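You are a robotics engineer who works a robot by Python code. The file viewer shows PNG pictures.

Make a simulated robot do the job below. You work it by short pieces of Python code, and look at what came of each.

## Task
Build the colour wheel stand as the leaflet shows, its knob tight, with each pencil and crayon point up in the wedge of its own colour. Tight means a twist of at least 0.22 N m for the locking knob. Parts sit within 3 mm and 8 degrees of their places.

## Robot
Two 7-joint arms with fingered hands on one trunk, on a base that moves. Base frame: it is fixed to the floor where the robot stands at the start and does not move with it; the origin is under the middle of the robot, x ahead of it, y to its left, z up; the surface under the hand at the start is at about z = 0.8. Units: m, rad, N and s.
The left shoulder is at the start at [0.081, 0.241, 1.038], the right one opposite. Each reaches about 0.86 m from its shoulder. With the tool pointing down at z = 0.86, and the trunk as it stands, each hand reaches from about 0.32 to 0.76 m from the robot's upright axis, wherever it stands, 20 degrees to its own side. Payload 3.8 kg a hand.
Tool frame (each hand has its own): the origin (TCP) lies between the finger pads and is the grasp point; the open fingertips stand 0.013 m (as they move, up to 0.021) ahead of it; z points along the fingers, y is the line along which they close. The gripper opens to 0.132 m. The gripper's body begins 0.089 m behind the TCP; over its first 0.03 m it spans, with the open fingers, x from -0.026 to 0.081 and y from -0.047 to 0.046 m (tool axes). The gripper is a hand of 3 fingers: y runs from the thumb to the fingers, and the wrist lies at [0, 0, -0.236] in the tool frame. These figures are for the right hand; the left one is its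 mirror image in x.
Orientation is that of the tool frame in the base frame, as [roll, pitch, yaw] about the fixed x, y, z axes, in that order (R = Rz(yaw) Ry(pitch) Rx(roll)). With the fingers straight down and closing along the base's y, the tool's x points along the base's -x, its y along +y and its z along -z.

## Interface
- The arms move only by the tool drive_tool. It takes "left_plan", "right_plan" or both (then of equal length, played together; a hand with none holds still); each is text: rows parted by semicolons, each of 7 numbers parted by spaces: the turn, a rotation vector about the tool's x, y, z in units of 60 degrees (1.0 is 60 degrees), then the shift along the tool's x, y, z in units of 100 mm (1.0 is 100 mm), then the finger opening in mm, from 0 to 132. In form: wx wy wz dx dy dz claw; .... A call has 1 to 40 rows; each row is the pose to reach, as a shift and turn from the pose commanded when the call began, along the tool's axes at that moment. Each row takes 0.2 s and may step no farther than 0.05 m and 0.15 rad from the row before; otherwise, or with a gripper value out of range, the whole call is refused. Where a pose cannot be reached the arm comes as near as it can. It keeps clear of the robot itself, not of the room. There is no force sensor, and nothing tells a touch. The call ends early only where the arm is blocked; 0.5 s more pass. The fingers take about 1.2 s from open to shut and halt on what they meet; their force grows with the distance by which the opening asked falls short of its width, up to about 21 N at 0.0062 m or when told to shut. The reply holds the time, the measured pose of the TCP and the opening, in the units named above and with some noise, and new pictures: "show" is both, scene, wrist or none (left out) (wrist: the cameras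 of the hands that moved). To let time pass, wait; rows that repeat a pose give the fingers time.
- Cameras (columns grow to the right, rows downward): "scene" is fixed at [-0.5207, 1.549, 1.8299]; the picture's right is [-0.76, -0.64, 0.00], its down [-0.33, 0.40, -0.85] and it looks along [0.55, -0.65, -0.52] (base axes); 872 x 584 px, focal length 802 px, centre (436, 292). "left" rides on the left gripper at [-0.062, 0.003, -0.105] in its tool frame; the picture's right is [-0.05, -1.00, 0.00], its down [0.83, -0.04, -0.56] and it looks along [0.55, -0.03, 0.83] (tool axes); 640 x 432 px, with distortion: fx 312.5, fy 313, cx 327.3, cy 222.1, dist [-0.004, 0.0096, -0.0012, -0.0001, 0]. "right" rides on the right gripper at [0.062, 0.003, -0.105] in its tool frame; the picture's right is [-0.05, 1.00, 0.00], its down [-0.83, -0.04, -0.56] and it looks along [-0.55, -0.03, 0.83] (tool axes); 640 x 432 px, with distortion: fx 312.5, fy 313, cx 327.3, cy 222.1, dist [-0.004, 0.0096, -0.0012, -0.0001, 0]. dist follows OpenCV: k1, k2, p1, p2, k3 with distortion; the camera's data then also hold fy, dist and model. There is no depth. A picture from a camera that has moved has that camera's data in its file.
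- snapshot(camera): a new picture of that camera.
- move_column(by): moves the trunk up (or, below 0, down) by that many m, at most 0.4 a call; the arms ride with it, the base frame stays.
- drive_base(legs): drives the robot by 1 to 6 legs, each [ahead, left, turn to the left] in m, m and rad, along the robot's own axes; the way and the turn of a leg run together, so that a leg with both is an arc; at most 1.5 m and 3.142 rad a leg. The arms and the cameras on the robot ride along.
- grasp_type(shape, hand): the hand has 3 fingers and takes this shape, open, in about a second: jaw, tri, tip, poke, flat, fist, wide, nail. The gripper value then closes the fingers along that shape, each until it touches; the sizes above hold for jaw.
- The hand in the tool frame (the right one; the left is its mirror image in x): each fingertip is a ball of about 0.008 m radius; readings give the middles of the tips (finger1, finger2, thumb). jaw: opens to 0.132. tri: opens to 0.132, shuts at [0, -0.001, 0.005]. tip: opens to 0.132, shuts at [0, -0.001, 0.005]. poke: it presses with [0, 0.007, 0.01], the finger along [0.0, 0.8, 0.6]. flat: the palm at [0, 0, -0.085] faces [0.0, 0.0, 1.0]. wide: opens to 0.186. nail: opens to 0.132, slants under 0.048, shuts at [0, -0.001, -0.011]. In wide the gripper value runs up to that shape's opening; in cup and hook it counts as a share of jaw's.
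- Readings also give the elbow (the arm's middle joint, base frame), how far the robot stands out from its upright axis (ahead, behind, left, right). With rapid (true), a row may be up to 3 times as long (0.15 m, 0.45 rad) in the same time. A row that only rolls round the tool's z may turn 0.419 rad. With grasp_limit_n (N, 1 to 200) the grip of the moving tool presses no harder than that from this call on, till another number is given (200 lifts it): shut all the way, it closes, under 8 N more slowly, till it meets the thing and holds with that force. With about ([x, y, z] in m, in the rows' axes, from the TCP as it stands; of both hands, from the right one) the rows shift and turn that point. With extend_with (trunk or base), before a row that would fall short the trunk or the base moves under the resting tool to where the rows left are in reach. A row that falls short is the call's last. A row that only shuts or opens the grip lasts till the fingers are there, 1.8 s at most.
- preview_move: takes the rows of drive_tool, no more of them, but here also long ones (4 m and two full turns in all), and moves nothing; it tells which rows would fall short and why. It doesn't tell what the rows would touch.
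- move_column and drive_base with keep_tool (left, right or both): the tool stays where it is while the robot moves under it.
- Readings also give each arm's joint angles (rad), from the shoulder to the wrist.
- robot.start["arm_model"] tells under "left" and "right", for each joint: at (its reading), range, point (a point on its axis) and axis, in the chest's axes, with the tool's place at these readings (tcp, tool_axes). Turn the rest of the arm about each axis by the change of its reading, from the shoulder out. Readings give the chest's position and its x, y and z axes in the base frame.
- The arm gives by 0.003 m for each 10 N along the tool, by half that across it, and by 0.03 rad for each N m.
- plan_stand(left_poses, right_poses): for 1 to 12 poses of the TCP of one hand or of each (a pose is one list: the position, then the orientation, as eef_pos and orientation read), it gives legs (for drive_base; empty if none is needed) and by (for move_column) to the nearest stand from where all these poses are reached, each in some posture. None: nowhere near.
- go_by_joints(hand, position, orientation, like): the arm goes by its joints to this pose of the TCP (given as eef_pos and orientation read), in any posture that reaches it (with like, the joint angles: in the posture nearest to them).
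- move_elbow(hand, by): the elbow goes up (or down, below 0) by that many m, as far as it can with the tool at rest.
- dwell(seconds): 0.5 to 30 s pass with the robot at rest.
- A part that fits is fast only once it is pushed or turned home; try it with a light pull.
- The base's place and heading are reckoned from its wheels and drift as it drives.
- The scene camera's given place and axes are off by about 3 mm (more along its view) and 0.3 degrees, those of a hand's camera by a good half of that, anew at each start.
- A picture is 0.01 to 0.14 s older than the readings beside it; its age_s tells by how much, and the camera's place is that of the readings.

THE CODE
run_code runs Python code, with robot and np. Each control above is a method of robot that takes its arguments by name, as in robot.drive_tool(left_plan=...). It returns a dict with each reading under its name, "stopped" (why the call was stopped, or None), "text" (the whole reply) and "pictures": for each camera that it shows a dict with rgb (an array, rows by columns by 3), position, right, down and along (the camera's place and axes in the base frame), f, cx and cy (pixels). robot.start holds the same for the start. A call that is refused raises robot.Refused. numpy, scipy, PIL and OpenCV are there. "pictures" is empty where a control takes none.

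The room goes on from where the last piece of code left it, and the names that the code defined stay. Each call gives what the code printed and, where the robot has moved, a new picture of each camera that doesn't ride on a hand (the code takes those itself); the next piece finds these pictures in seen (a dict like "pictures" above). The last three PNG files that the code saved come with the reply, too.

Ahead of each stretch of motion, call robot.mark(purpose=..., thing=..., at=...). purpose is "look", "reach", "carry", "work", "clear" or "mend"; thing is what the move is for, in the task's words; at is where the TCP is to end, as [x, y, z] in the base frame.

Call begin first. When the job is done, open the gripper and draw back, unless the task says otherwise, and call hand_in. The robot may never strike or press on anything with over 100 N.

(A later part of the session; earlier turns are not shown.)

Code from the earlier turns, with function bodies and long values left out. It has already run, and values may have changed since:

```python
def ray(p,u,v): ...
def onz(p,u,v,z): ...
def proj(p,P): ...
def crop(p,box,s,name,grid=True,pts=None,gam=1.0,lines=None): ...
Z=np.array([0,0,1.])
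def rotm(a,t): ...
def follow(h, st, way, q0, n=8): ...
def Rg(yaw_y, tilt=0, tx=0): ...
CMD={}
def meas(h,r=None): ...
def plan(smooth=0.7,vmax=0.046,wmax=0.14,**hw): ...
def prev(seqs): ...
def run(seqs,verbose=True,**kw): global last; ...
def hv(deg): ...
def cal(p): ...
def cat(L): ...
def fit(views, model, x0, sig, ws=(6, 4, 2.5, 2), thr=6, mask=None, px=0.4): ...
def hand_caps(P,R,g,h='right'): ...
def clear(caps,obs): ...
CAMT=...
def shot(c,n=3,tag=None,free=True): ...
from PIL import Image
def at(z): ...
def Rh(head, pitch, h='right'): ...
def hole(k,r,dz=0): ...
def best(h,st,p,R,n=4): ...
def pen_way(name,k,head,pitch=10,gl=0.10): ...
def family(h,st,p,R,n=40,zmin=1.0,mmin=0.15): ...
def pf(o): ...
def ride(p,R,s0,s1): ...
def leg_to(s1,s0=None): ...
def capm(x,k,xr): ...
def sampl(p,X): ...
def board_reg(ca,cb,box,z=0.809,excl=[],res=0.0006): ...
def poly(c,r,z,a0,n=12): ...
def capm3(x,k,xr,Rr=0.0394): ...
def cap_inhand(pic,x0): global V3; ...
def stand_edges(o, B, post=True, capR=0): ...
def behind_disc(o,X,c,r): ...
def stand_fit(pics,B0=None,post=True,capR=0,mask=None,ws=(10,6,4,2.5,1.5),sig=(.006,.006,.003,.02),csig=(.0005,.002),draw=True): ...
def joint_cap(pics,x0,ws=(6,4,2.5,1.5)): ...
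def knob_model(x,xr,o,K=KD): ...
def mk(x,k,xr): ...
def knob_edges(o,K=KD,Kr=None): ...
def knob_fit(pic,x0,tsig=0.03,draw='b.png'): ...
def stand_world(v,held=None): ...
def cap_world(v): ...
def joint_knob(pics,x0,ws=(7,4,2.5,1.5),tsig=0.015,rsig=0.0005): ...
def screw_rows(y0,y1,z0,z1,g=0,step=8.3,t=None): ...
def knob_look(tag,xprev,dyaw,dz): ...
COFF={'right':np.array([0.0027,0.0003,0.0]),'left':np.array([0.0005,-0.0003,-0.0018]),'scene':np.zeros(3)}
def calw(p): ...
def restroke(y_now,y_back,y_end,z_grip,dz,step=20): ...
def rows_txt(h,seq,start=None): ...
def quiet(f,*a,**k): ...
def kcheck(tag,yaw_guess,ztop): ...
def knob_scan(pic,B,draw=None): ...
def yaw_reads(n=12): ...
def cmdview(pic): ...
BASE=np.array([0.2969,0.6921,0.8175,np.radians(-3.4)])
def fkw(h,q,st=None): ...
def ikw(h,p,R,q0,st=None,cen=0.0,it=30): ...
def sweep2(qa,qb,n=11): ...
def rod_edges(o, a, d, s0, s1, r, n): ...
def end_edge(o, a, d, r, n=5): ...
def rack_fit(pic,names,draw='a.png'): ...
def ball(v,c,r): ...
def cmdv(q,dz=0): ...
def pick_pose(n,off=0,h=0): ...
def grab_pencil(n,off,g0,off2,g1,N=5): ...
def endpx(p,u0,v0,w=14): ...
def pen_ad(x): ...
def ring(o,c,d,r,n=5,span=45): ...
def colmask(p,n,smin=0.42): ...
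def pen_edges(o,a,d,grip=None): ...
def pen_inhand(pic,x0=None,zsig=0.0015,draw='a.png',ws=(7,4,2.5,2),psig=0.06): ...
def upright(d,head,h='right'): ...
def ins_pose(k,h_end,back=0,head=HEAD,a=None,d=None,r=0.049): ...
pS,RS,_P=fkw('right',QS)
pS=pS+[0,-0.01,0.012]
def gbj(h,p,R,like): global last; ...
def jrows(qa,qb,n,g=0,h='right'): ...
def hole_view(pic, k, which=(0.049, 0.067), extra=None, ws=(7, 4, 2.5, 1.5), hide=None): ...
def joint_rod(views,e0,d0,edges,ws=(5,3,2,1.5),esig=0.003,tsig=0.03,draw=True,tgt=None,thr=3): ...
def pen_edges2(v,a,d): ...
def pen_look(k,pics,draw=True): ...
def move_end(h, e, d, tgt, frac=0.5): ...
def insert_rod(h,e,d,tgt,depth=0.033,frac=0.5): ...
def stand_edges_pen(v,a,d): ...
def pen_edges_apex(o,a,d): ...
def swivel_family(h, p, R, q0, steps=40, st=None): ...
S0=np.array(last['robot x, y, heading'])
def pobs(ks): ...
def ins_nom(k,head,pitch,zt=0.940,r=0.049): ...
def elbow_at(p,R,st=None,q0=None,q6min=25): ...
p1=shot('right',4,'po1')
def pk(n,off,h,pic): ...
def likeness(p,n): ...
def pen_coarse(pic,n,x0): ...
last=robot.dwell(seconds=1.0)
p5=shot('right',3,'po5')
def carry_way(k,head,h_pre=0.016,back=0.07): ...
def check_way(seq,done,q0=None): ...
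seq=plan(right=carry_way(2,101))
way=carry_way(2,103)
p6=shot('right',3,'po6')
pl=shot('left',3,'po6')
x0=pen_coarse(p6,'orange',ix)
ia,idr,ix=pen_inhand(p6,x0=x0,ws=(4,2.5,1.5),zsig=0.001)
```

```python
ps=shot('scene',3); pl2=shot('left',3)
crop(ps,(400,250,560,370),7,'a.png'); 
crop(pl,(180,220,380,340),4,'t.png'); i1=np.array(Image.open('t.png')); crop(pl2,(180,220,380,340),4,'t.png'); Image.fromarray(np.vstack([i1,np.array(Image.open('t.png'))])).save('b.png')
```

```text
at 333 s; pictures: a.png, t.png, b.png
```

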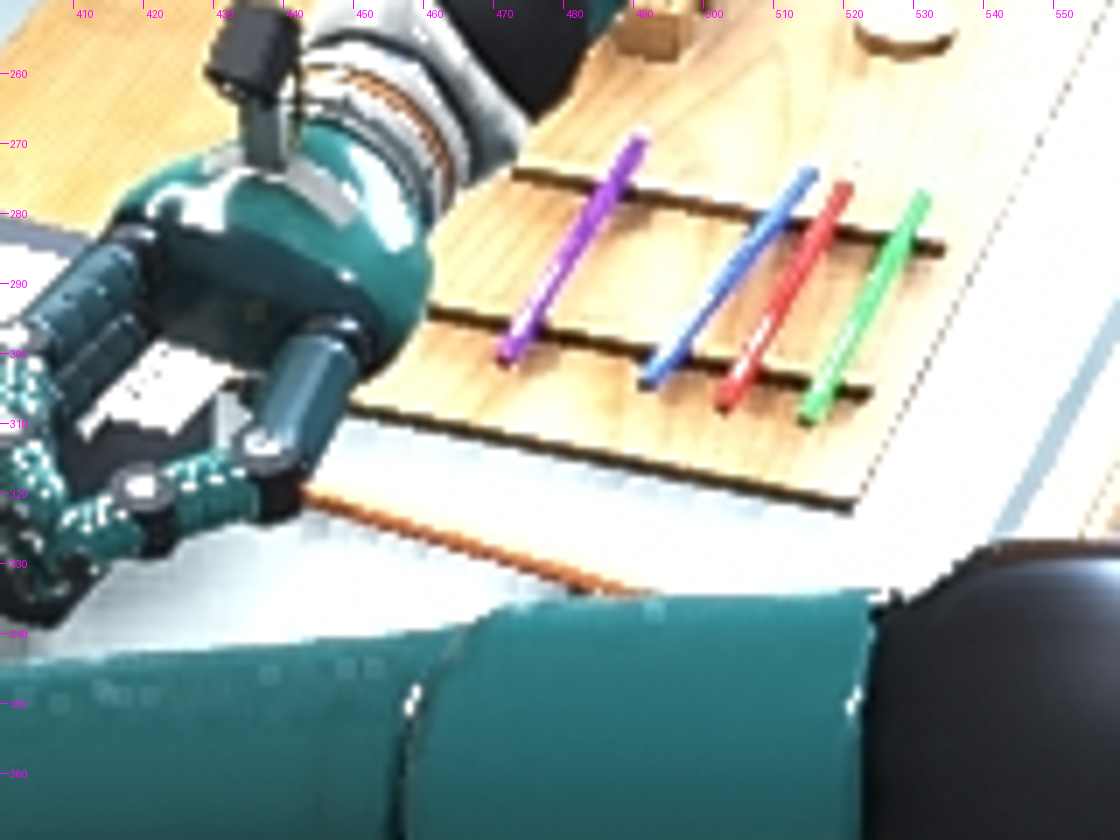

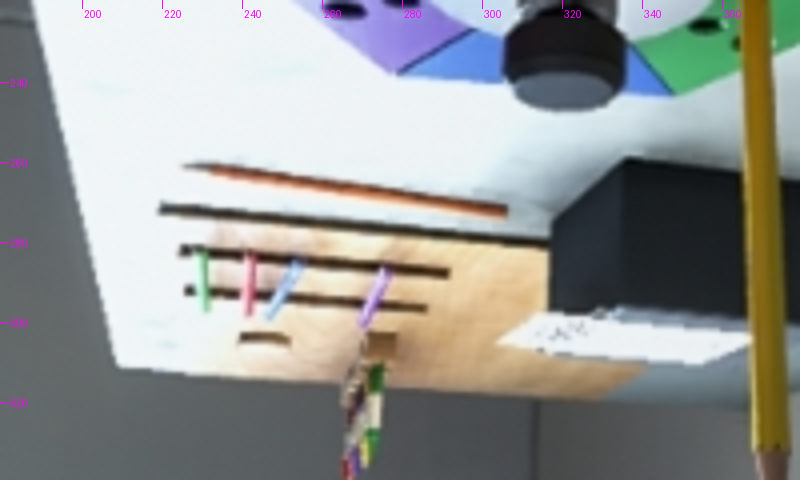

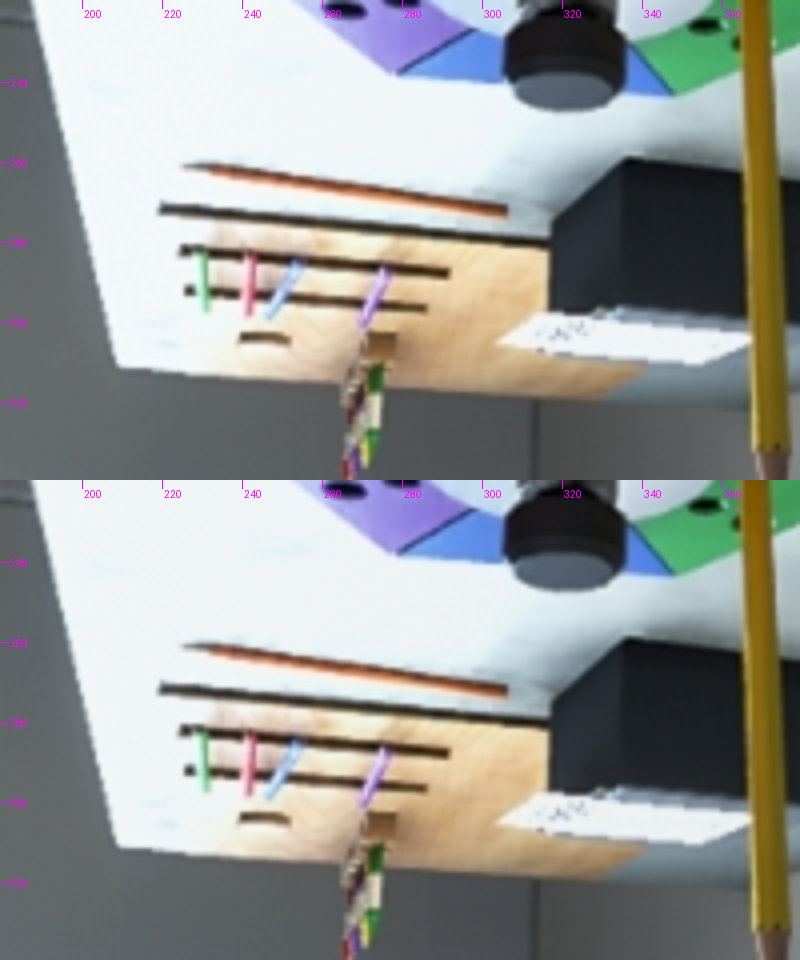

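```python
vl=calw(pl2); vs=cal(ps); ZT=0.803
for nm,(a,b) in {'point':(225,260.6),'blunt':(306,272),'board corner':(219.5,271.5),'board edge':(310,279)}.items(): print(nm,onz(vl,a,b,ZT+0.0037).round(4))
for a,b in [(444,320.3),(486,333.6),(520,322),(452,308)]: print(onz(vs,a,b,ZT+0.0037).round(4))
print(last['text'])
```

```text
point [0.3053 0.3369 0.8067]
blunt [0.4678 0.3756 0.8067]
board corner [0.3196 0.2573 0.8067]
board edge [0.5027 0.3358 0.8067]
[0.4565 0.3654 0.8067]
[0.3501 0.3465 0.8067]
[0.3187 0.2592 0.8067]
[0.4754 0.3131 0.8067]
clock: 325.8
left_eef_pos: [0.2004, 0.8447, 0.9451]
left_orientation: [3.141, -0.526, -1.01]
left_grip_width: 0.1315
left_shape: jaw
left_fingertips: [[-0.012, 0.0738, 0.0052], [0.011, 0.074, 0.0047], [-0.0002, -0.0753, 0.0044]]
left_joint angles: [1.073, 2.435, -0.901, 2.016, -0.368, 1.038, 0.105]
left_elbow: [-0.1333, 0.8683, 1.2508]
right_eef_pos: [0.2885, 0.6675, 1.0205]
right_orientation: [2.886, -1.4, 2.048]
right_grip_width: 0.0001
right_shape: jaw
right_fingertips: [[0.0122, 0.0041, 0.0054], [-0.012, 0.0038, 0.0052], [0.0003, -0.0054, 0.0041]]
right_joint angles: [2.126, 0.852, -1.484, 1.969, -2.402, -0.017, -0.681]
right_elbow: [0.3719, 0.1427, 1.1078]
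right joints allow a turn about the tool's z of: [6.283, -2.793]
trunk travel left (down, up): [-0.35, 0.132]
robot x, y, heading: [-0.0839, 0.3802, 0.21]
stands out: [0.483, 0.28, 0.571, 0.386]
chest position: [-0.0421, 0.3906, 1.0507]
chest axes: [[0.8566, 0.1812, -0.4831], [-0.207, 0.9783, 0.0], [0.4727, 0.1, 0.8756]]
at 333 s; pictures: none, as the robot has not moved
```

```python
OB=np.array([0.4695,0.3705,0.8067]); OD=hv(191.3); GLN=0.112
def nail_pose(b,d,h,gl=None,tilt=0):
    R=Rg(np.degrees(np.arctan2(d[1],d[0]))-90,tilt); c=b+d*(gl or GLN); return np.r_[c[:2],h],R
pH,RH=nail_pose(OB,OD,0.845)
robot.mark(purpose='mend',thing='orange pencil',at=[float(x) for x in pH])
last=robot.grasp_type(shape='nail',hand='right'); CMD['right'][2]=132
print(last['text'])
p0,R0_,_=CMD['right']
way=[(p0-hv(103)*0.05,R0_,60),(pH+[0,0.03,0.06],RH,20),(pH,RH,20)]
seq=plan(right=way); prev(seq)
out=follow('right',S0,[(s[0],s[1]) for s in seq['right']],np.array(last['right_joint angles']),n=2)
for s,o in list(zip(seq['right'],out))[::2]: print(s[0].round(3),np.degrees(o[0]).round(0),'m %.2f e %.4f'%(o[1],o[2]),o[3].round(3))
pl=shot('left',2); Image.fromarray(pl['rgb']).resize((1280,864)).save('a.png')
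```

```text
clock: 334.8
left_eef_pos: [0.2005, 0.8447, 0.9452]
left_orientation: [3.141, -0.526, -1.01]
left_grip_width: 0.1315
left_shape: jaw
left_fingertips: [[-0.012, 0.0738, 0.0052], [0.011, 0.074, 0.0047], [-0.0002, -0.0753, 0.0044]]
left_joint angles: [1.073, 2.435, -0.901, 2.016, -0.368, 1.038, 0.103]
left_elbow: [-0.1333, 0.8683, 1.2508]
right_eef_pos: [0.2886, 0.6674, 1.0207]
right_orientation: [2.882, -1.401, 2.052]
right_grip_width: 0.1244
right_shape: nail
right_fingertips: [[0.0127, 0.0674, 0.0077], [-0.0123, 0.0669, 0.0076], [-0.0003, -0.071, 0.0054]]
right_joint angles: [2.124, 0.852, -1.482, 1.969, -2.403, -0.016, -0.681]
right_elbow: [0.3719, 0.1427, 1.1078]
trunk travel left (down, up): [-0.35, 0.132]
robot x, y, heading: [-0.0839, 0.3802, 0.21]
stands out: [0.505, 0.28, 0.571, 0.386]
chest position: [-0.042, 0.3906, 1.0507]
chest axes: [[0.8566, 0.1812, -0.4831], [-0.207, 0.9783, 0.0], [0.4727, 0.1, 0.8755]]
rows 19 | right hand would fall short: row 11, 12, 13, 14, 15, 16, 17, 18, 19 (row 11: joint 1, 3, 5 at its end (1 is at the shoulder); short by 0.017 m and 0.122 rad; another posture of the arm reaches the last pose; with extend_with the robot looks for a place from which the rows are in reach)
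right fingertips at the last pose, as now bent (base frame): [[0.334, 0.416, 0.839], [0.358, 0.421, 0.839], [0.374, 0.278, 0.839]]
[0.292 0.657 1.021] [ 124.   51.  -87.  114. -122.   -2.  -54.] m 0.52 e 0.0000 [0.371 0.137 1.116]
[0.304 0.606 1.014] [ 141.   57. -110.  116. -124.  -19.  -50.] m 0.49 e 0.0000 [0.343 0.114 1.193]
[0.313 0.571 0.998] [ 153.   55. -125.  110. -143.  -33.  -39.] m 0.30 e 0.0000 [0.32  0.125 1.24 ]
[0.321 0.537 0.982] [ 160.   52. -134.  106. -155.  -43.  -37.] m 0.16 e 0.0000 [0.301 0.142 1.269]
[0.329 0.503 0.965] [ 166.   47. -141.  103. -162.  -50.  -41.] m 0.03 e 0.0000 [0.283 0.162 1.293]
[0.337 0.47  0.949] [ 170.   41. -147.  101. -164.  -53.  -50.] m 0.00 e 0.0356 [0.265 0.195 1.309]
[0.346 0.436 0.933] [ 170.   35. -147.  102. -164.  -53.  -58.] m 0.00 e 0.1284 [0.26  0.226 1.308]
[0.354 0.402 0.916] [ 170.   30. -147.  106. -164.  -47.  -66.] m 0.00 e 0.2184 [0.254 0.255 1.305]
[0.359 0.367 0.88 ] [ 170.   26. -147.  118. -164.  -31.  -75.] m 0.00 e 0.2650 [0.247 0.279 1.301]
[0.36  0.349 0.845] [ 170.   24. -147.  124. -164.  -20.  -79.] m 0.00 e 0.2544 [0.245 0.285 1.3  ]
at 335 s; pictures: scene, a.png
```

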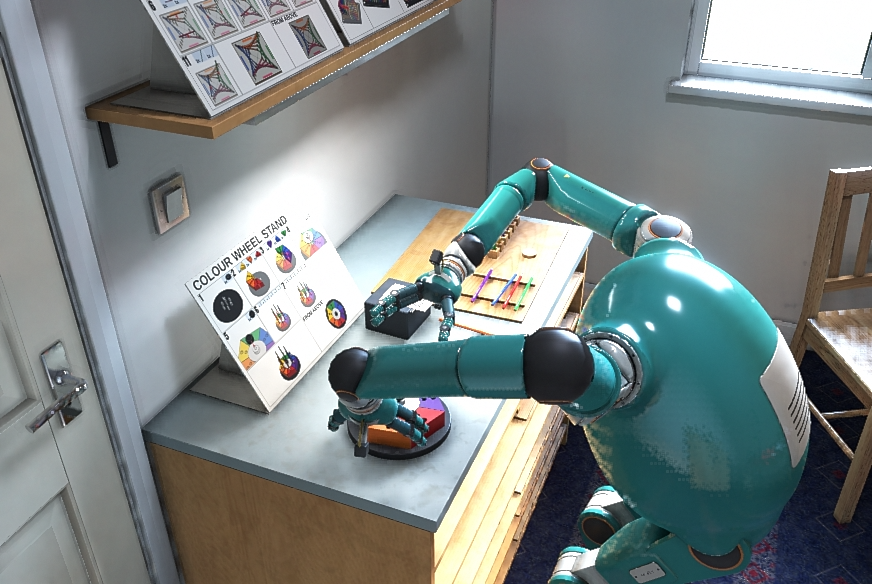

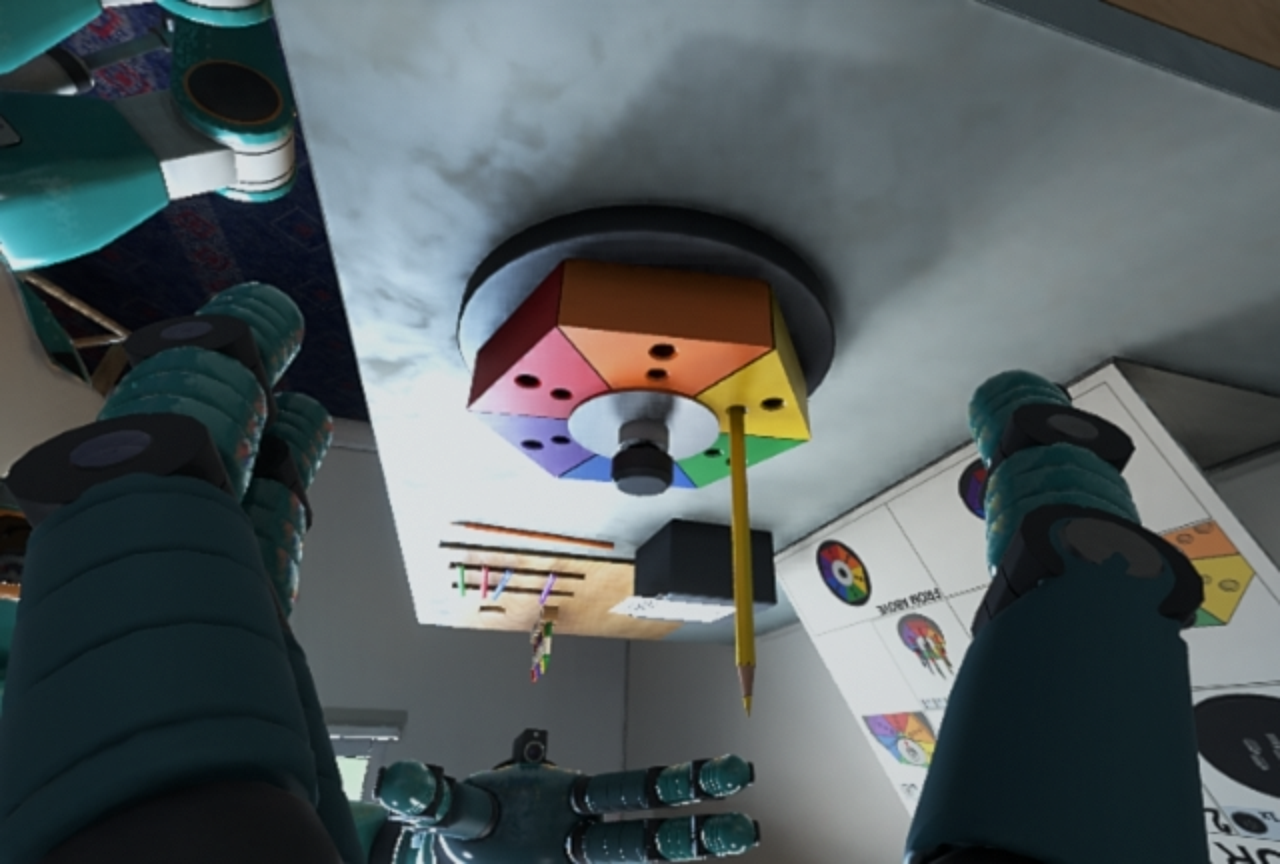

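```python
qa=np.array(last['right_joint angles'])
for q0 in ([114,75,-75,115,-85,70,120],[114,75,-75,115,-85,70,-70]):
    q,e,m=ikw('right',pH,RH,np.radians(q0),it=60); print(np.degrees(q).round(0),e,m,fkw('right',q)[2][3])
print(np.degrees([j['range'] for j in robot.start['arm_model']['right']['joints']]).round(0) if 'joints' in robot.start['arm_model']['right'] else robot.start['arm_model']['right'].keys())
```

```text
[ 149.   62. -118.  121.  -70.   60.  166.] 2.5721659294405995e-16 0.09712100545111735 [0.3216 0.0876 1.2223]
[ 103.   59.  -60.  126.  -90.   99. -172.] 0.06460437348252841 0.0 [0.3604 0.0654 1.0431]
dict_keys(['at', 'range', 'point', 'axis', 'slides', 'tcp', 'tool_axes'])
at 335 s; pictures: none, as the robot has not moved
```

```python
print(np.degrees(robot.start['arm_model']['right']['range']).round(0))
rng=np.random.default_rng(0); lim=np.array(robot.start['arm_model']['right']['range'])
sols=[]
for i in range(150):
    q,e,m=ikw('right',pH,RH,rng.uniform(lim[:,0],lim[:,1]),it=60)
    if e<1e-4 and m>0.03 and q[3]>0: sols.append((q,m,fkw('right',q)[2][3]))
for q,m,el in sorted(sols,key=lambda s:(np.sign(s[0][5]),s[2][2])): print(np.degrees(q).round(0),'%.2f'%m,el.round(3))
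```

```text
[[ -66.  170.]
 [ -23.  147.]
 [-147.  147.]
 [   2.  144.]
 [-164.  164.]
 [-115.  115.]
 [-172.  172.]]
[  90.   53.  -43.  121.   86. -111.   -7.] 0.07 [0.353 0.068 0.977]
[  91.   54.  -45.  121.   87. -109.   -7.] 0.10 [0.354 0.065 0.985]
[  93.   55.  -47.  121.   87. -108.   -6.] 0.13 [0.354 0.063 0.993]
[  93.   56.  -48.  121.   88. -107.   -6.] 0.15 [0.355 0.061 0.998]
[  98.   59.  -55.  121.   90. -101.   -6.] 0.25 [0.356 0.055 1.025]
[102.  61. -60. 121.  92. -97.  -6.] 0.32 [0.356 0.052 1.044]
[104.  62. -62. 121.  93. -95.  -6.] 0.34 [0.355 0.051 1.052]
[105.  63. -64. 121.  93. -94.  -7.] 0.36 [0.355 0.05  1.057]
[113.  65. -73. 122.  96. -88.  -7.] 0.39 [0.353 0.05  1.09 ]
[116.  65. -77. 122.  97. -86.  -7.] 0.39 [0.351 0.05  1.101]
[ 161.   54. -135.  121.  120.  -48.  -21.] 0.15 [0.297 0.126 1.271]
[ 162.   54. -136.  121.  120.  -47.  -21.] 0.15 [0.296 0.128 1.273]
[ 165.   50. -141.  121.  126.  -43.  -25.] 0.08 [0.285 0.146 1.288]
[ 166.   50. -142.  121.  127.  -42.  -26.] 0.07 [0.284 0.149 1.29 ]
[ 166.   49. -142.  121.  127.  -42.  -26.] 0.07 [0.283 0.15  1.291]
[ 166.   49. -142.  121.  127.  -42.  -26.] 0.07 [0.283 0.15  1.292]
[ 167.   48. -144.  120.  129.  -41.  -28.] 0.05 [0.28  0.156 1.295]
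[ 155.   59. -126.  121.  -66.   54.  164.] 0.14 [0.312 0.103 1.245]
[ 157.   58. -129.  121.  -65.   52.  163.] 0.16 [0.308 0.109 1.253]
[ 161.   55. -134.  121.  -61.   48.  160.] 0.17 [0.299 0.123 1.269]
[ 162.   53. -137.  121.  -59.   46.  158.] 0.13 [0.294 0.131 1.276]
[ 167.   49. -143.  121.  -52.   41.  153.] 0.06 [0.281 0.154 1.294]
at 335 s; pictures: none, as the robot has not moved
```

```python
p0,R0_,_=CMD['right']
run({'right':[(p0-hv(103)*0.04*s-Z*0.03*s,R0_,g) for s,g in ((0.2,100),(0.45,70),(0.7,40),(0.9,18),(1,18))]})
print(np.array(last['right_fingertips']))
pr=shot('right',3); pl=shot('left',3); ps=shot('scene',4)
Image.fromarray(pr['rgb']).resize((1280,864)).save('a.png'); crop(pl,(200,300,380,432),6,'b.png',gam=0.6); crop(ps,(390,250,490,350),8,'c.png')
```

```text
right t=336.4 pos [0.2986 0.6286 0.9907] err mm [-0.2  0.9 -0.3] rot deg [ 0.26 -0.05 -0.15] grip 0.0497 q [ 117.   54.  -86.  117. -140.   -4.  -42.]
[[ 0.0125  0.0276 -0.01  ]
 [-0.0116  0.0249 -0.0115]
 [ 0.0002 -0.0389 -0.0018]]
at 337 s; pictures: scene, a.png, b.png, c.png
```

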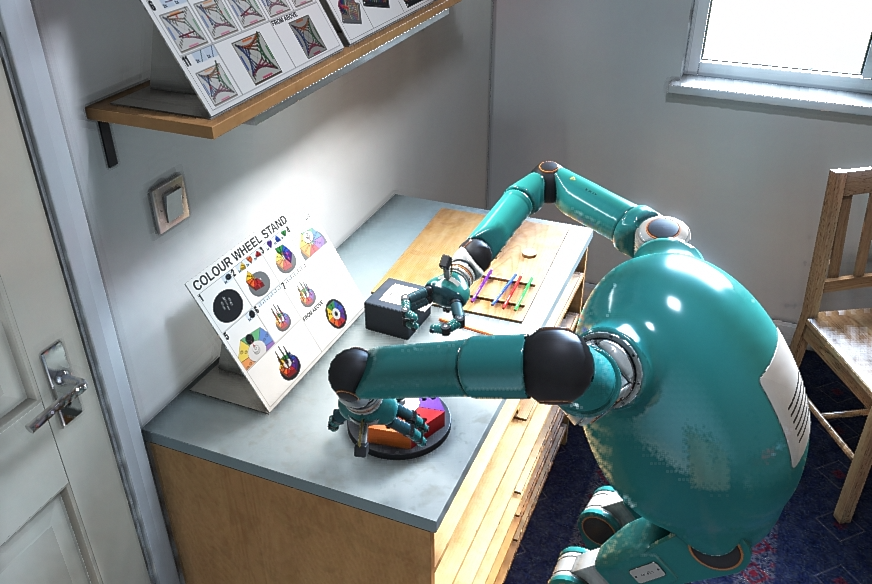

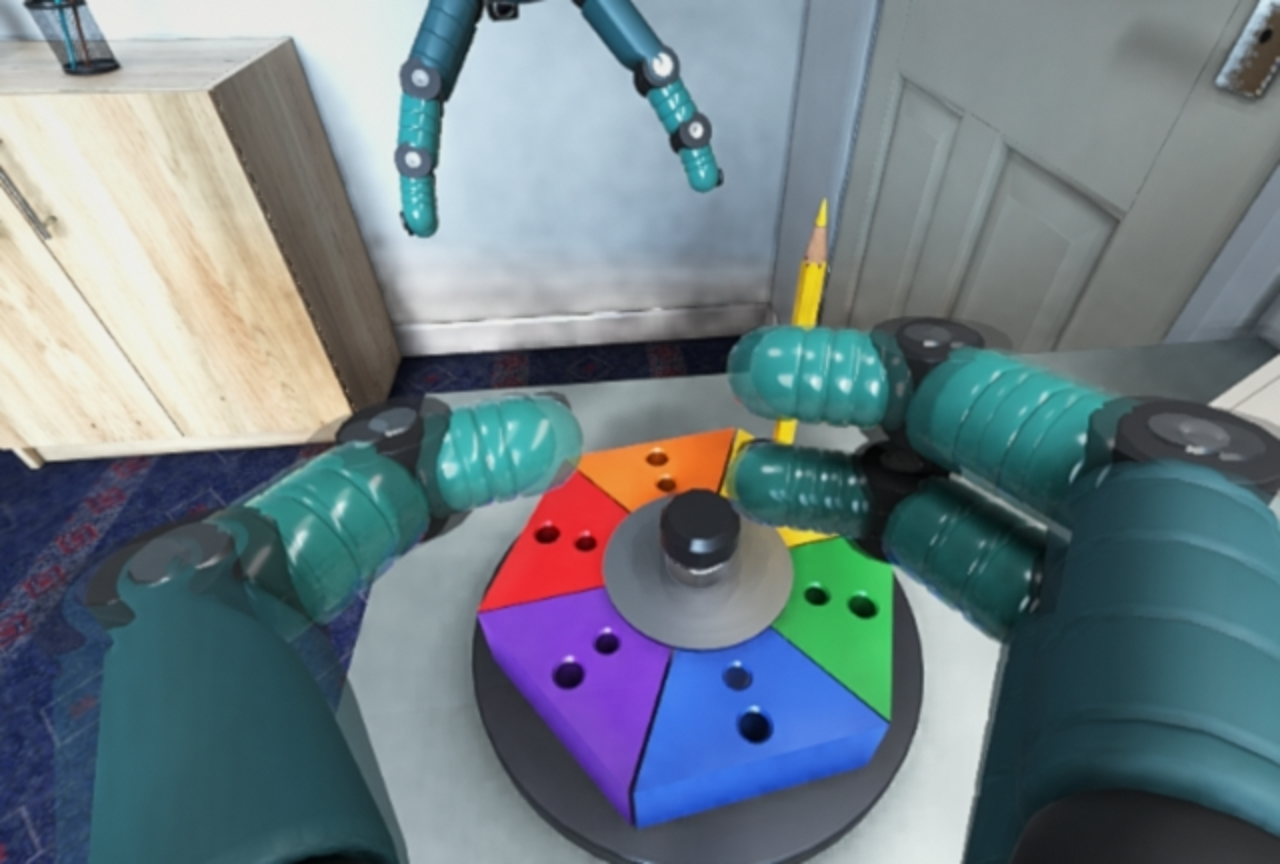

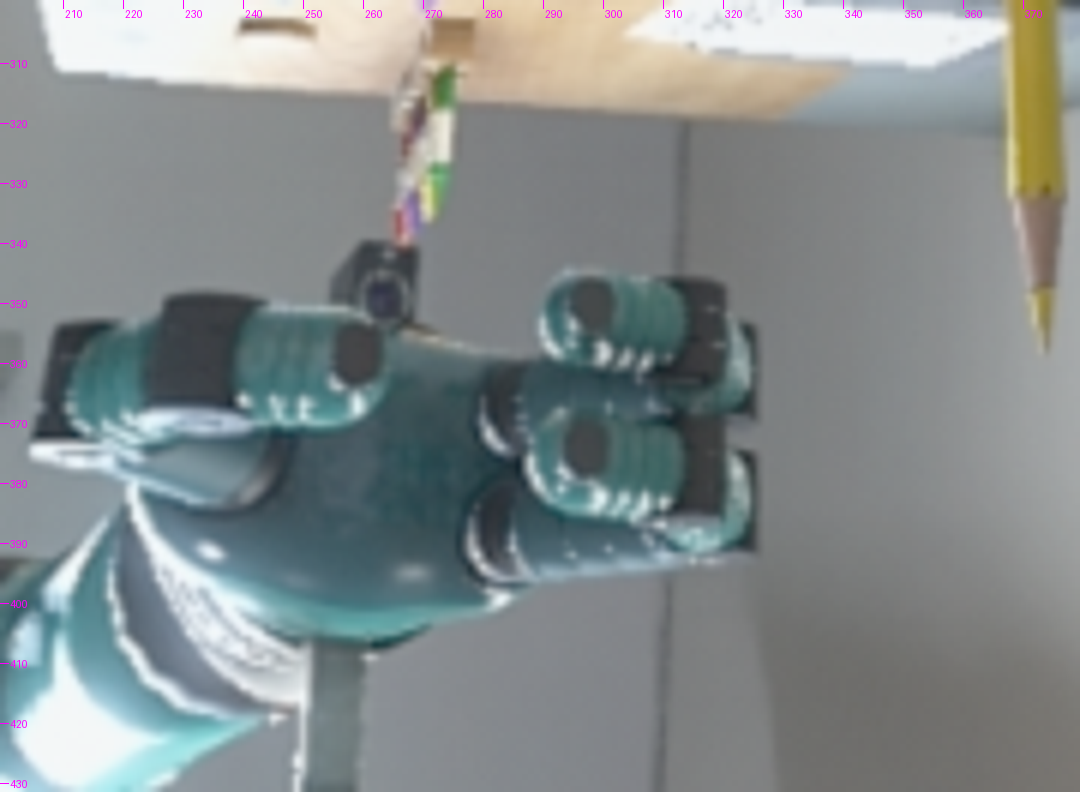

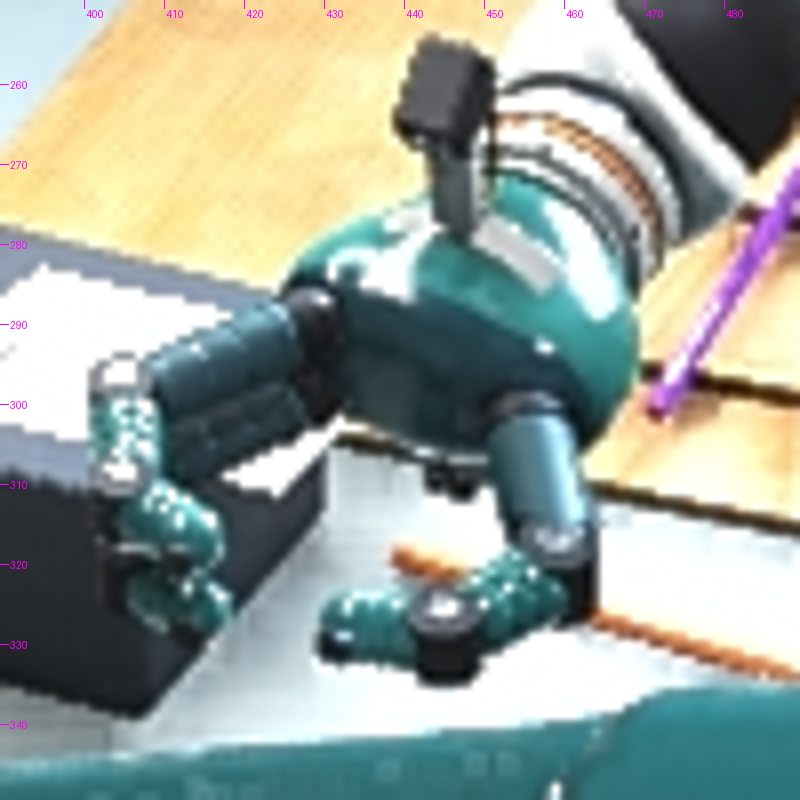

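```python
r=robot.snapshot(camera='right'); print([k for k in r.keys()][:8], r.get('right_grip_width'), r.get('right_fingertips'))
pr=shot('right',3); pl=shot('left',3); ps=shot('scene',4)
crop(pr,(40,130,640,330),2.2,'a.png'); crop(pl,(200,300,380,432),6,'b.png',gam=0.6); crop(ps,(390,250,490,350),8,'c.png')
```

```text
['stopped', 'text', 'taken', 'pictures'] None None
at 337 s; pictures: a.png, b.png, c.png
```

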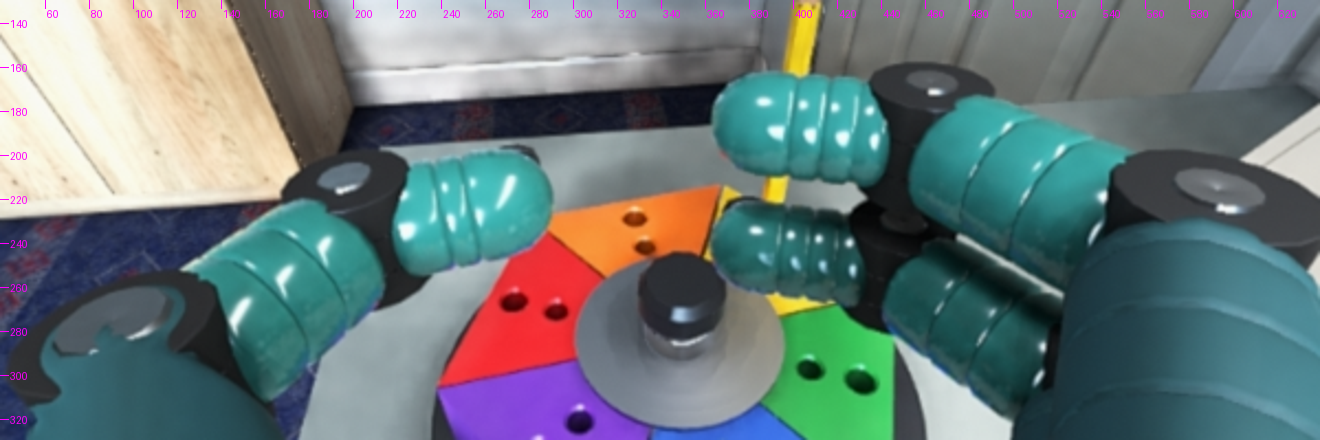

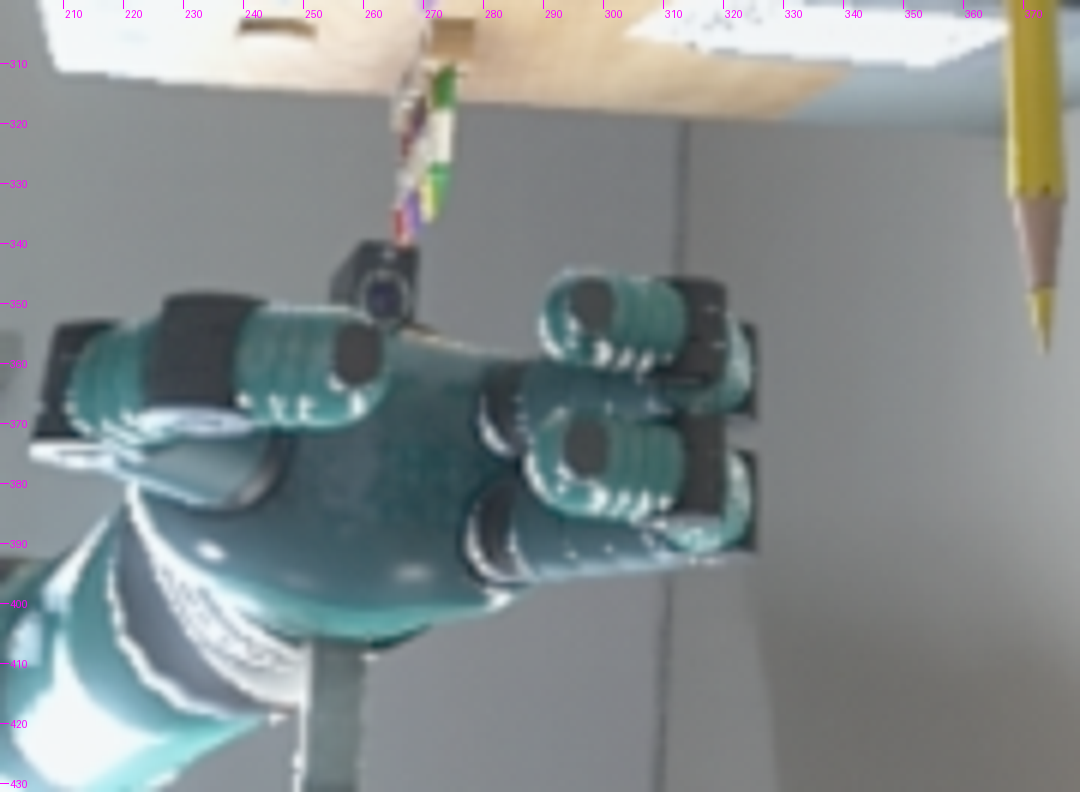

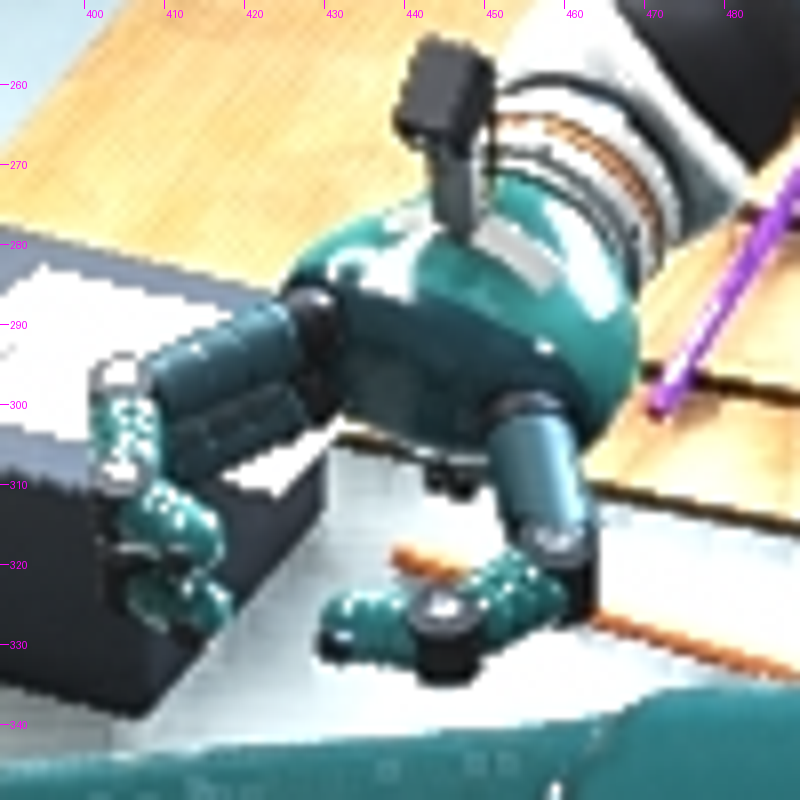

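```python
def tool_pt(pic,u,vv,x):
    v=cal(pic); P,R=meas('right',pic['st']); o,d=ray(v,u,vv); o=R.T@(o-P); d=R.T@d; return o+d*(x-o[0])/d[0]
for nm,a in {'f dip':(462,168,0.0215),'f pip':(593,215,0.0235),'t dip':(195,210,0.0105),'t pip':(88,275,0.0125),'f tip':(386,187,0.012),'t tip':(268,222,0)}.items(): print(nm,(tool_pt(pr,*a)*1e3).round(1))
print('jaw, opening 8')
for nm,a in {'f dip':(421.5,158.5,0.0215),'f pip':(513,205,0.0235),'t dip':(264,201.5,0.0105),'t pip':(167,254,0.0125),'f tip':(365,165.5,0.012),'t tip':(304,196.5,0)}.items(): print(nm,(tool_pt(p1,*a)*1e3).round(1))
print(CAMT, COFF)
```

```text
f dip [ 21.5  37.  -22.8]
f pip [ 23.5  52.3 -52. ]
t dip [ 10.5 -43.8 -20.9]
t pip [ 12.5 -57.2 -51.8]
f tip [ 12.   17.4 -14.1]
t tip [  0.  -23.4 -13.5]
jaw, opening 8
f dip [ 21.5  27.6 -14.6]
f pip [ 23.5  39.  -46.9]
t dip [ 10.5 -22.4 -17.4]
t pip [ 12.5 -41.5 -45.2]
f tip [12.  12.3  3.8]
t tip [  0.  -11.7   3.8]
{'right': (array([ 0.0615,  0.003 , -0.1049]), array([[-0.052 ,  0.9986,  0.    ],
       [-0.8306, -0.0432, -0.5552],
       [-0.5545, -0.0289,  0.8317]])), 'left': (array([-0.0615,  0.003 , -0.1049]), array([[-0.052 , -0.9986, -0.    ],
       [ 0.8306, -0.0432, -0.5552],
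       [ 0.5545, -0.0289,  0.8317]]))} {'right': array([0., 0., 0.]), 'left': array([-0.0006, -0.0002, -0.0025]), 'scene': array([0., 0., 0.])}
at 337 s; pictures: none, as the robot has not moved
```

```python
qa=np.array(last['right_joint angles'])
pH,RH=nail_pose(OB,OD,0.85)
qb,e,m=ikw('right',pH,RH,np.radians([116,65,-77,122,97,-86,-7]),it=60); print(np.degrees(qb).round(0),e,m)
pa=fkw('right',qa)[0]
for s in np.linspace(0,1,13):
    t,R,Pj=fkw('right',qa+(qb-qa)*s); w=t-pa; dl=(pH-pa)/np.linalg.norm(pH-pa)
    print('%.2f'%s,t.round(3),'z',R[:,2].round(2),'cam',(t+R@[0.075,0,-0.115]).round(3),'off line %.3f'%np.linalg.norm(w-dl*(w@dl)),'el',Pj[3].round(3))
```

```text
[116.  66. -77. 121.  98. -86.  -7.] 1.9311731443754325e-16 0.39297607722507255
0.00 [0.3   0.627 0.988] z [-0.21  0.96 -0.16] cam [0.32  0.528 1.08 ] off line 0.000 el [0.37  0.107 1.086]
0.08 [0.293 0.624 1.023] z [-0.25  0.97 -0.03] cam [0.346 0.522 1.097] off line 0.034 el [0.369 0.103 1.087]
0.17 [0.304 0.621 1.064] z [-0.21  0.97  0.12] cam [0.378 0.514 1.106] off line 0.072 el [0.368 0.098 1.089]
0.25 [0.335 0.616 1.1  ] z [-0.08  0.96  0.25] cam [0.412 0.502 1.104] off line 0.114 el [0.367 0.093 1.09 ]
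0.33 [0.381 0.606 1.123] z [0.11 0.94 0.32] cam [0.443 0.488 1.089] off line 0.157 el [0.365 0.088 1.092]
0.42 [0.436 0.59  1.125] z [0.33 0.89 0.31] cam [0.466 0.47  1.064] off line 0.197 el [0.364 0.083 1.093]
0.50 [0.487 0.567 1.104] z [0.55 0.81 0.2 ] cam [0.476 0.45  1.032] off line 0.225 el [0.362 0.078 1.095]
0.58 [0.526 0.537 1.063] z [0.71 0.7  0.  ] cam [0.472 0.429 0.998] off line 0.238 el [0.36  0.074 1.096]
0.67 [0.543 0.502 1.007] z [ 0.78  0.58 -0.25] cam [0.452 0.407 0.967] off line 0.230 el [0.359 0.069 1.098]
0.75 [0.532 0.464 0.947] z [ 0.73  0.43 -0.53] cam [0.419 0.386 0.944] off line 0.200 el [0.357 0.064 1.099]
0.83 [0.494 0.424 0.894] z [ 0.57  0.28 -0.77] cam [0.376 0.367 0.935] off line 0.148 el [0.355 0.059 1.1  ]
0.92 [0.434 0.385 0.859] z [ 0.31  0.14 -0.94] cam [0.33  0.349 0.942] off line 0.080 el [0.353 0.055 1.102]
1.00 [0.36  0.349 0.85 ] z [ 0. -0. -1.] cam [0.286 0.334 0.965] off line 0.000 el [0.351 0.05  1.103]
at 337 s; pictures: none, as the robot has not moved
```

```python
def hand_pts(t,R):
    return np.array([t+R@np.array(p) for p in [(0,0.06,-0.04),(0,-0.065,-0.04),(0.02,0.04,0),(-0.02,0.04,0),(0,-0.045,0),(0.085,0,-0.115),(-0.035,0,-0.12),(0,0,0.005)]])
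for q6 in (-35,-45,-55,-65):
    qm=qb.copy(); qm[5]=np.radians(q6); pm,Rm,_=fkw('right',qm); dl=(pm-pa)/np.linalg.norm(pm-pa); off=0; zmin=9; 
    for s in np.linspace(0,1,25):
        t,R,Pj=fkw('right',qa+(qm-qa)*s); w=t-pa; off=max(off,np.linalg.norm(w-dl*(w@dl))); H=hand_pts(t,R)
        b=H[H[:,0]>0.44]; zmin=min(zmin,b[:,2].min() if len(b) else 9)
    print(q6,pm.round(3),Rm[:,2].round(2),'off %.3f'%off,'lowest over box %.3f'%zmin)
```

```text
-35 [0.347 0.532 0.938] [-0.05  0.78 -0.63] off 0.129 lowest over box 0.945
-45 [0.349 0.503 0.908] [-0.05  0.65 -0.76] off 0.154 lowest over box 0.908
-55 [0.351 0.47  0.884] [-0.04  0.51 -0.86] off 0.178 lowest over box 0.892
-65 [0.354 0.433 0.866] [-0.02  0.36 -0.93] off 0.199 lowest over box 0.881
at 337 s; pictures: none, as the robot has not moved
```

```python
qm=qb.copy(); qm[5]=np.radians(-37); pm,Rm,_=fkw('right',qm)
robot.mark(purpose='mend',thing='orange pencil',at=[float(x) for x in pH])
gbj('right',pm,Rm,qm)
pH,RH=nail_pose(OB,OD,0.84)
seq=plan(right=[(pH+[0,0.02,0.02],RH,18),(pH,RH,18)]); r=prev(seq)
if 'every row' in r['text']: run(seq)
print(np.array(last['right_fingertips']))
p1=shot('right',4,'on1'); Image.fromarray(p1['rgb']).resize((1280,864)).save('a.png')
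```

```text
right t=343.2 pos [0.347  0.5272 0.9311] err mm [-0.4  0.8 -0.1] rot deg [-0.01  0.04 -0.05] grip 0.0179 q [114.  65. -74. 121.  97. -38.  -8.]
rows 10 | every row is in reach
right fingertips at the last pose, as now bent (base frame): [[0.345, 0.363, 0.851], [0.368, 0.368, 0.851], [0.363, 0.331, 0.852]]
right t=345.6 pos [0.3604 0.3483 0.84  ] err mm [ 0.7 -0.3  0. ] rot deg [-0.02 -0.   -0.09] grip 0.0179 q [125.  66. -89. 122.  99. -78.  -8.]
[[ 0.0119  0.0175 -0.0112]
 [-0.012   0.0172 -0.011 ]
 [ 0.     -0.0182 -0.0123]]
at 346 s; pictures: scene, a.png
```

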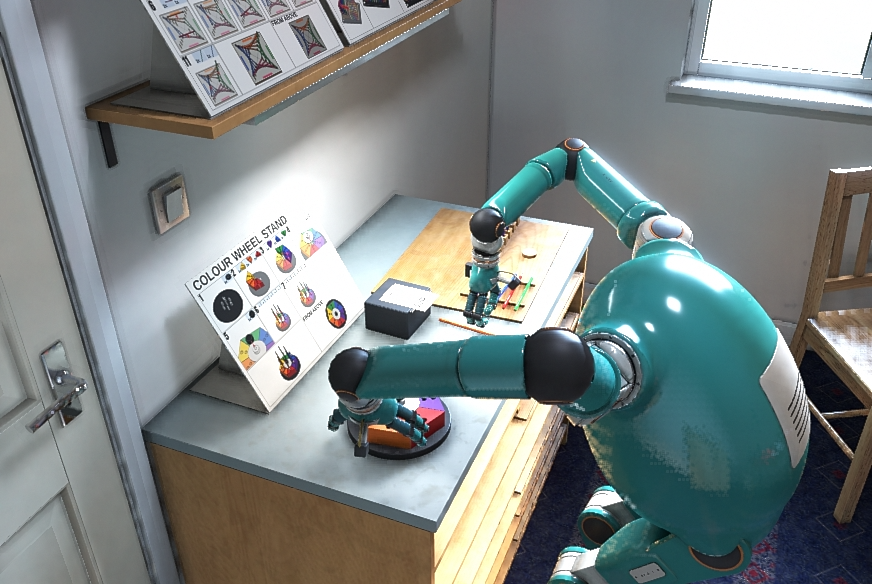

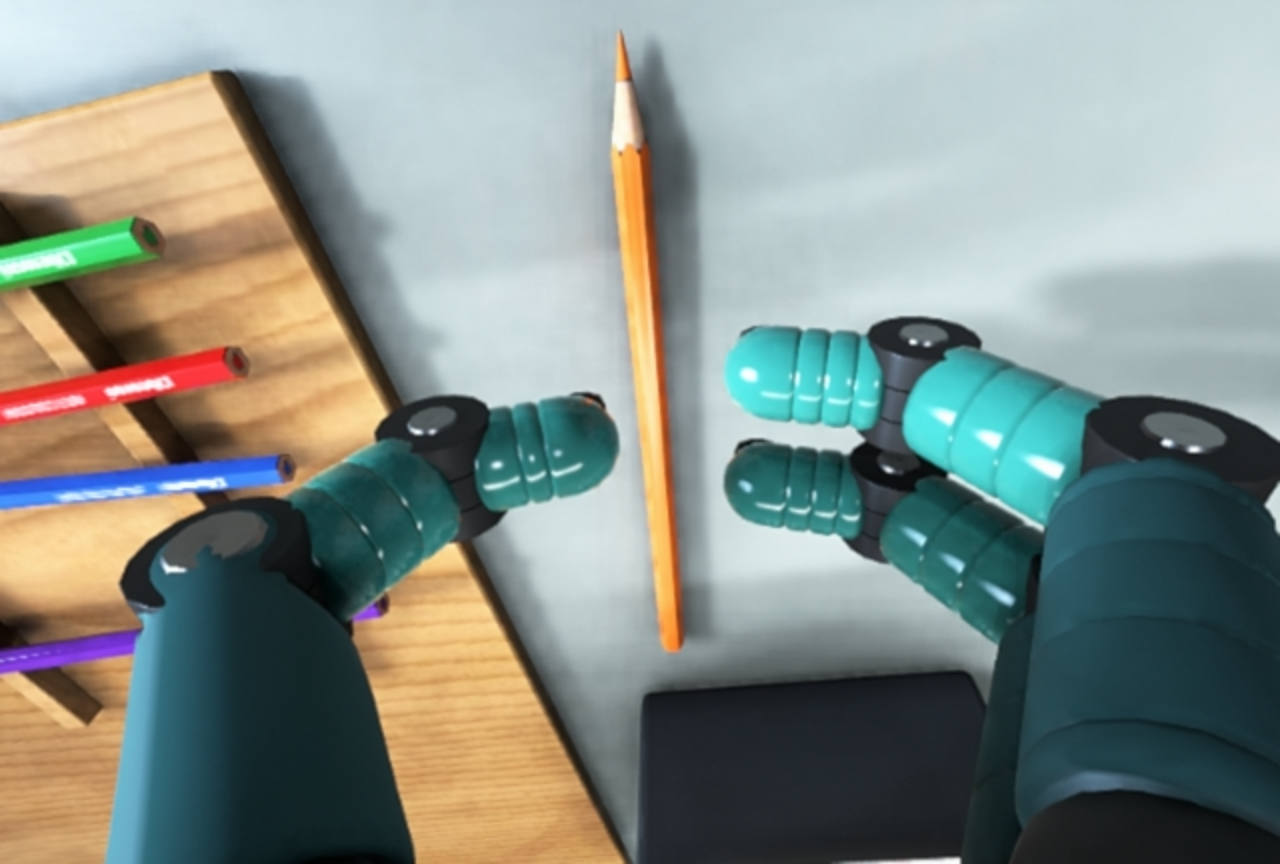

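```python
def lie_fit(pic,b,d,zsig=0.003,ws=(5,3,2,1.5),draw='a.png'):
    v=cal(pic); o=v['position']; n=np.cross(Z,d)
    def ad(x): dd=rotm(Z,x[3])@d; return b+d*0.1+n*x[0]+d*x[1]+Z*x[2]-dd*0.1,dd
    def m(x,k,xr):
        a,dd=ad(x); return cat(rod_edges(o,a,dd,0.004,0.148,0.0039,40)+[end_edge(o,a,dd,0.0036),ring(o,a+dd*0.1669,dd,0.0016,5,35)])
    x,inf=fit([v],m,np.zeros(4),[.003,.003,zsig,.04],ws=ws,thr=3); a,dd=ad(x)
    print((x[:3]*1e3).round(2),'yaw',np.degrees(x[3]).round(2),'blunt',a.round(4),inf['n'],inf['rms'])
    if draw: crop(pic,(200,0,460,400),2.6,draw,pts=proj(v,m(x,0,0)[0])[inf['M'][0][2]])
    return a,dd
v=cal(p1); a=onz(v,336,324,0.8067); b=onz(v,312,41,0.8067); print(a,b,np.linalg.norm(b-a))
OB,OD=lie_fit(p1,a,(b-a)/np.linalg.norm(b-a),ws=(3,2,1.5))
```

```text
[0.4739 0.3689 0.8067] [0.3102 0.3333 0.8067] 0.16755643449171795
[ 0.15  0.83 -1.84] yaw 0.04 blunt [0.4731 0.3687 0.8049] 88 0.14
at 346 s; pictures: a.png
```

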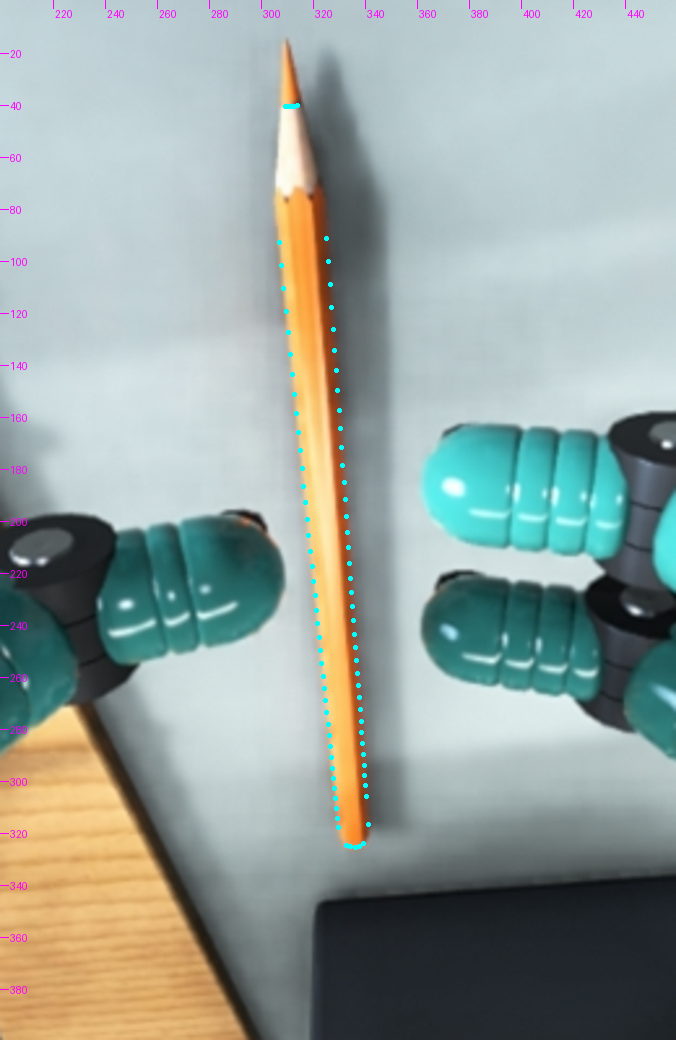

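```python
def npk(b,d,h,pic,gl=None):
    p,R=nail_pose(b,d,h,gl); P,_=meas('right',pic['st']); return p-R[:,1]*0.0009+(pic['raw'][4]-P)*[1,1,0],R
robot.mark(purpose='mend',thing='orange pencil',at=[float(x) for x in npk(OB,OD,0.801,p1)[0]])
run({'right':[(*npk(OB,OD,h,p1),18) for h in (0.826,0.813,0.806,0.8025,0.8005)]},grasp_limit_n=5)
print(np.array(last['right_fingertips']))
p2=shot('right',3,'on2',free=False); crop(p2,(180,0,500,400),2.4,'a.png')
```

```text
right t=347.0 pos [0.3646 0.3434 0.7999] err mm [ 0.4 -0.2 -0.6] rot deg [-0.09 -0.02 -0.15] grip 0.0179 q [120.  65. -91. 121.  94. -75.  -9.]
[[ 0.0119  0.0175 -0.0112]
 [-0.012   0.0172 -0.011 ]
 [ 0.     -0.0182 -0.0123]]
at 347 s; pictures: scene, a.png
```

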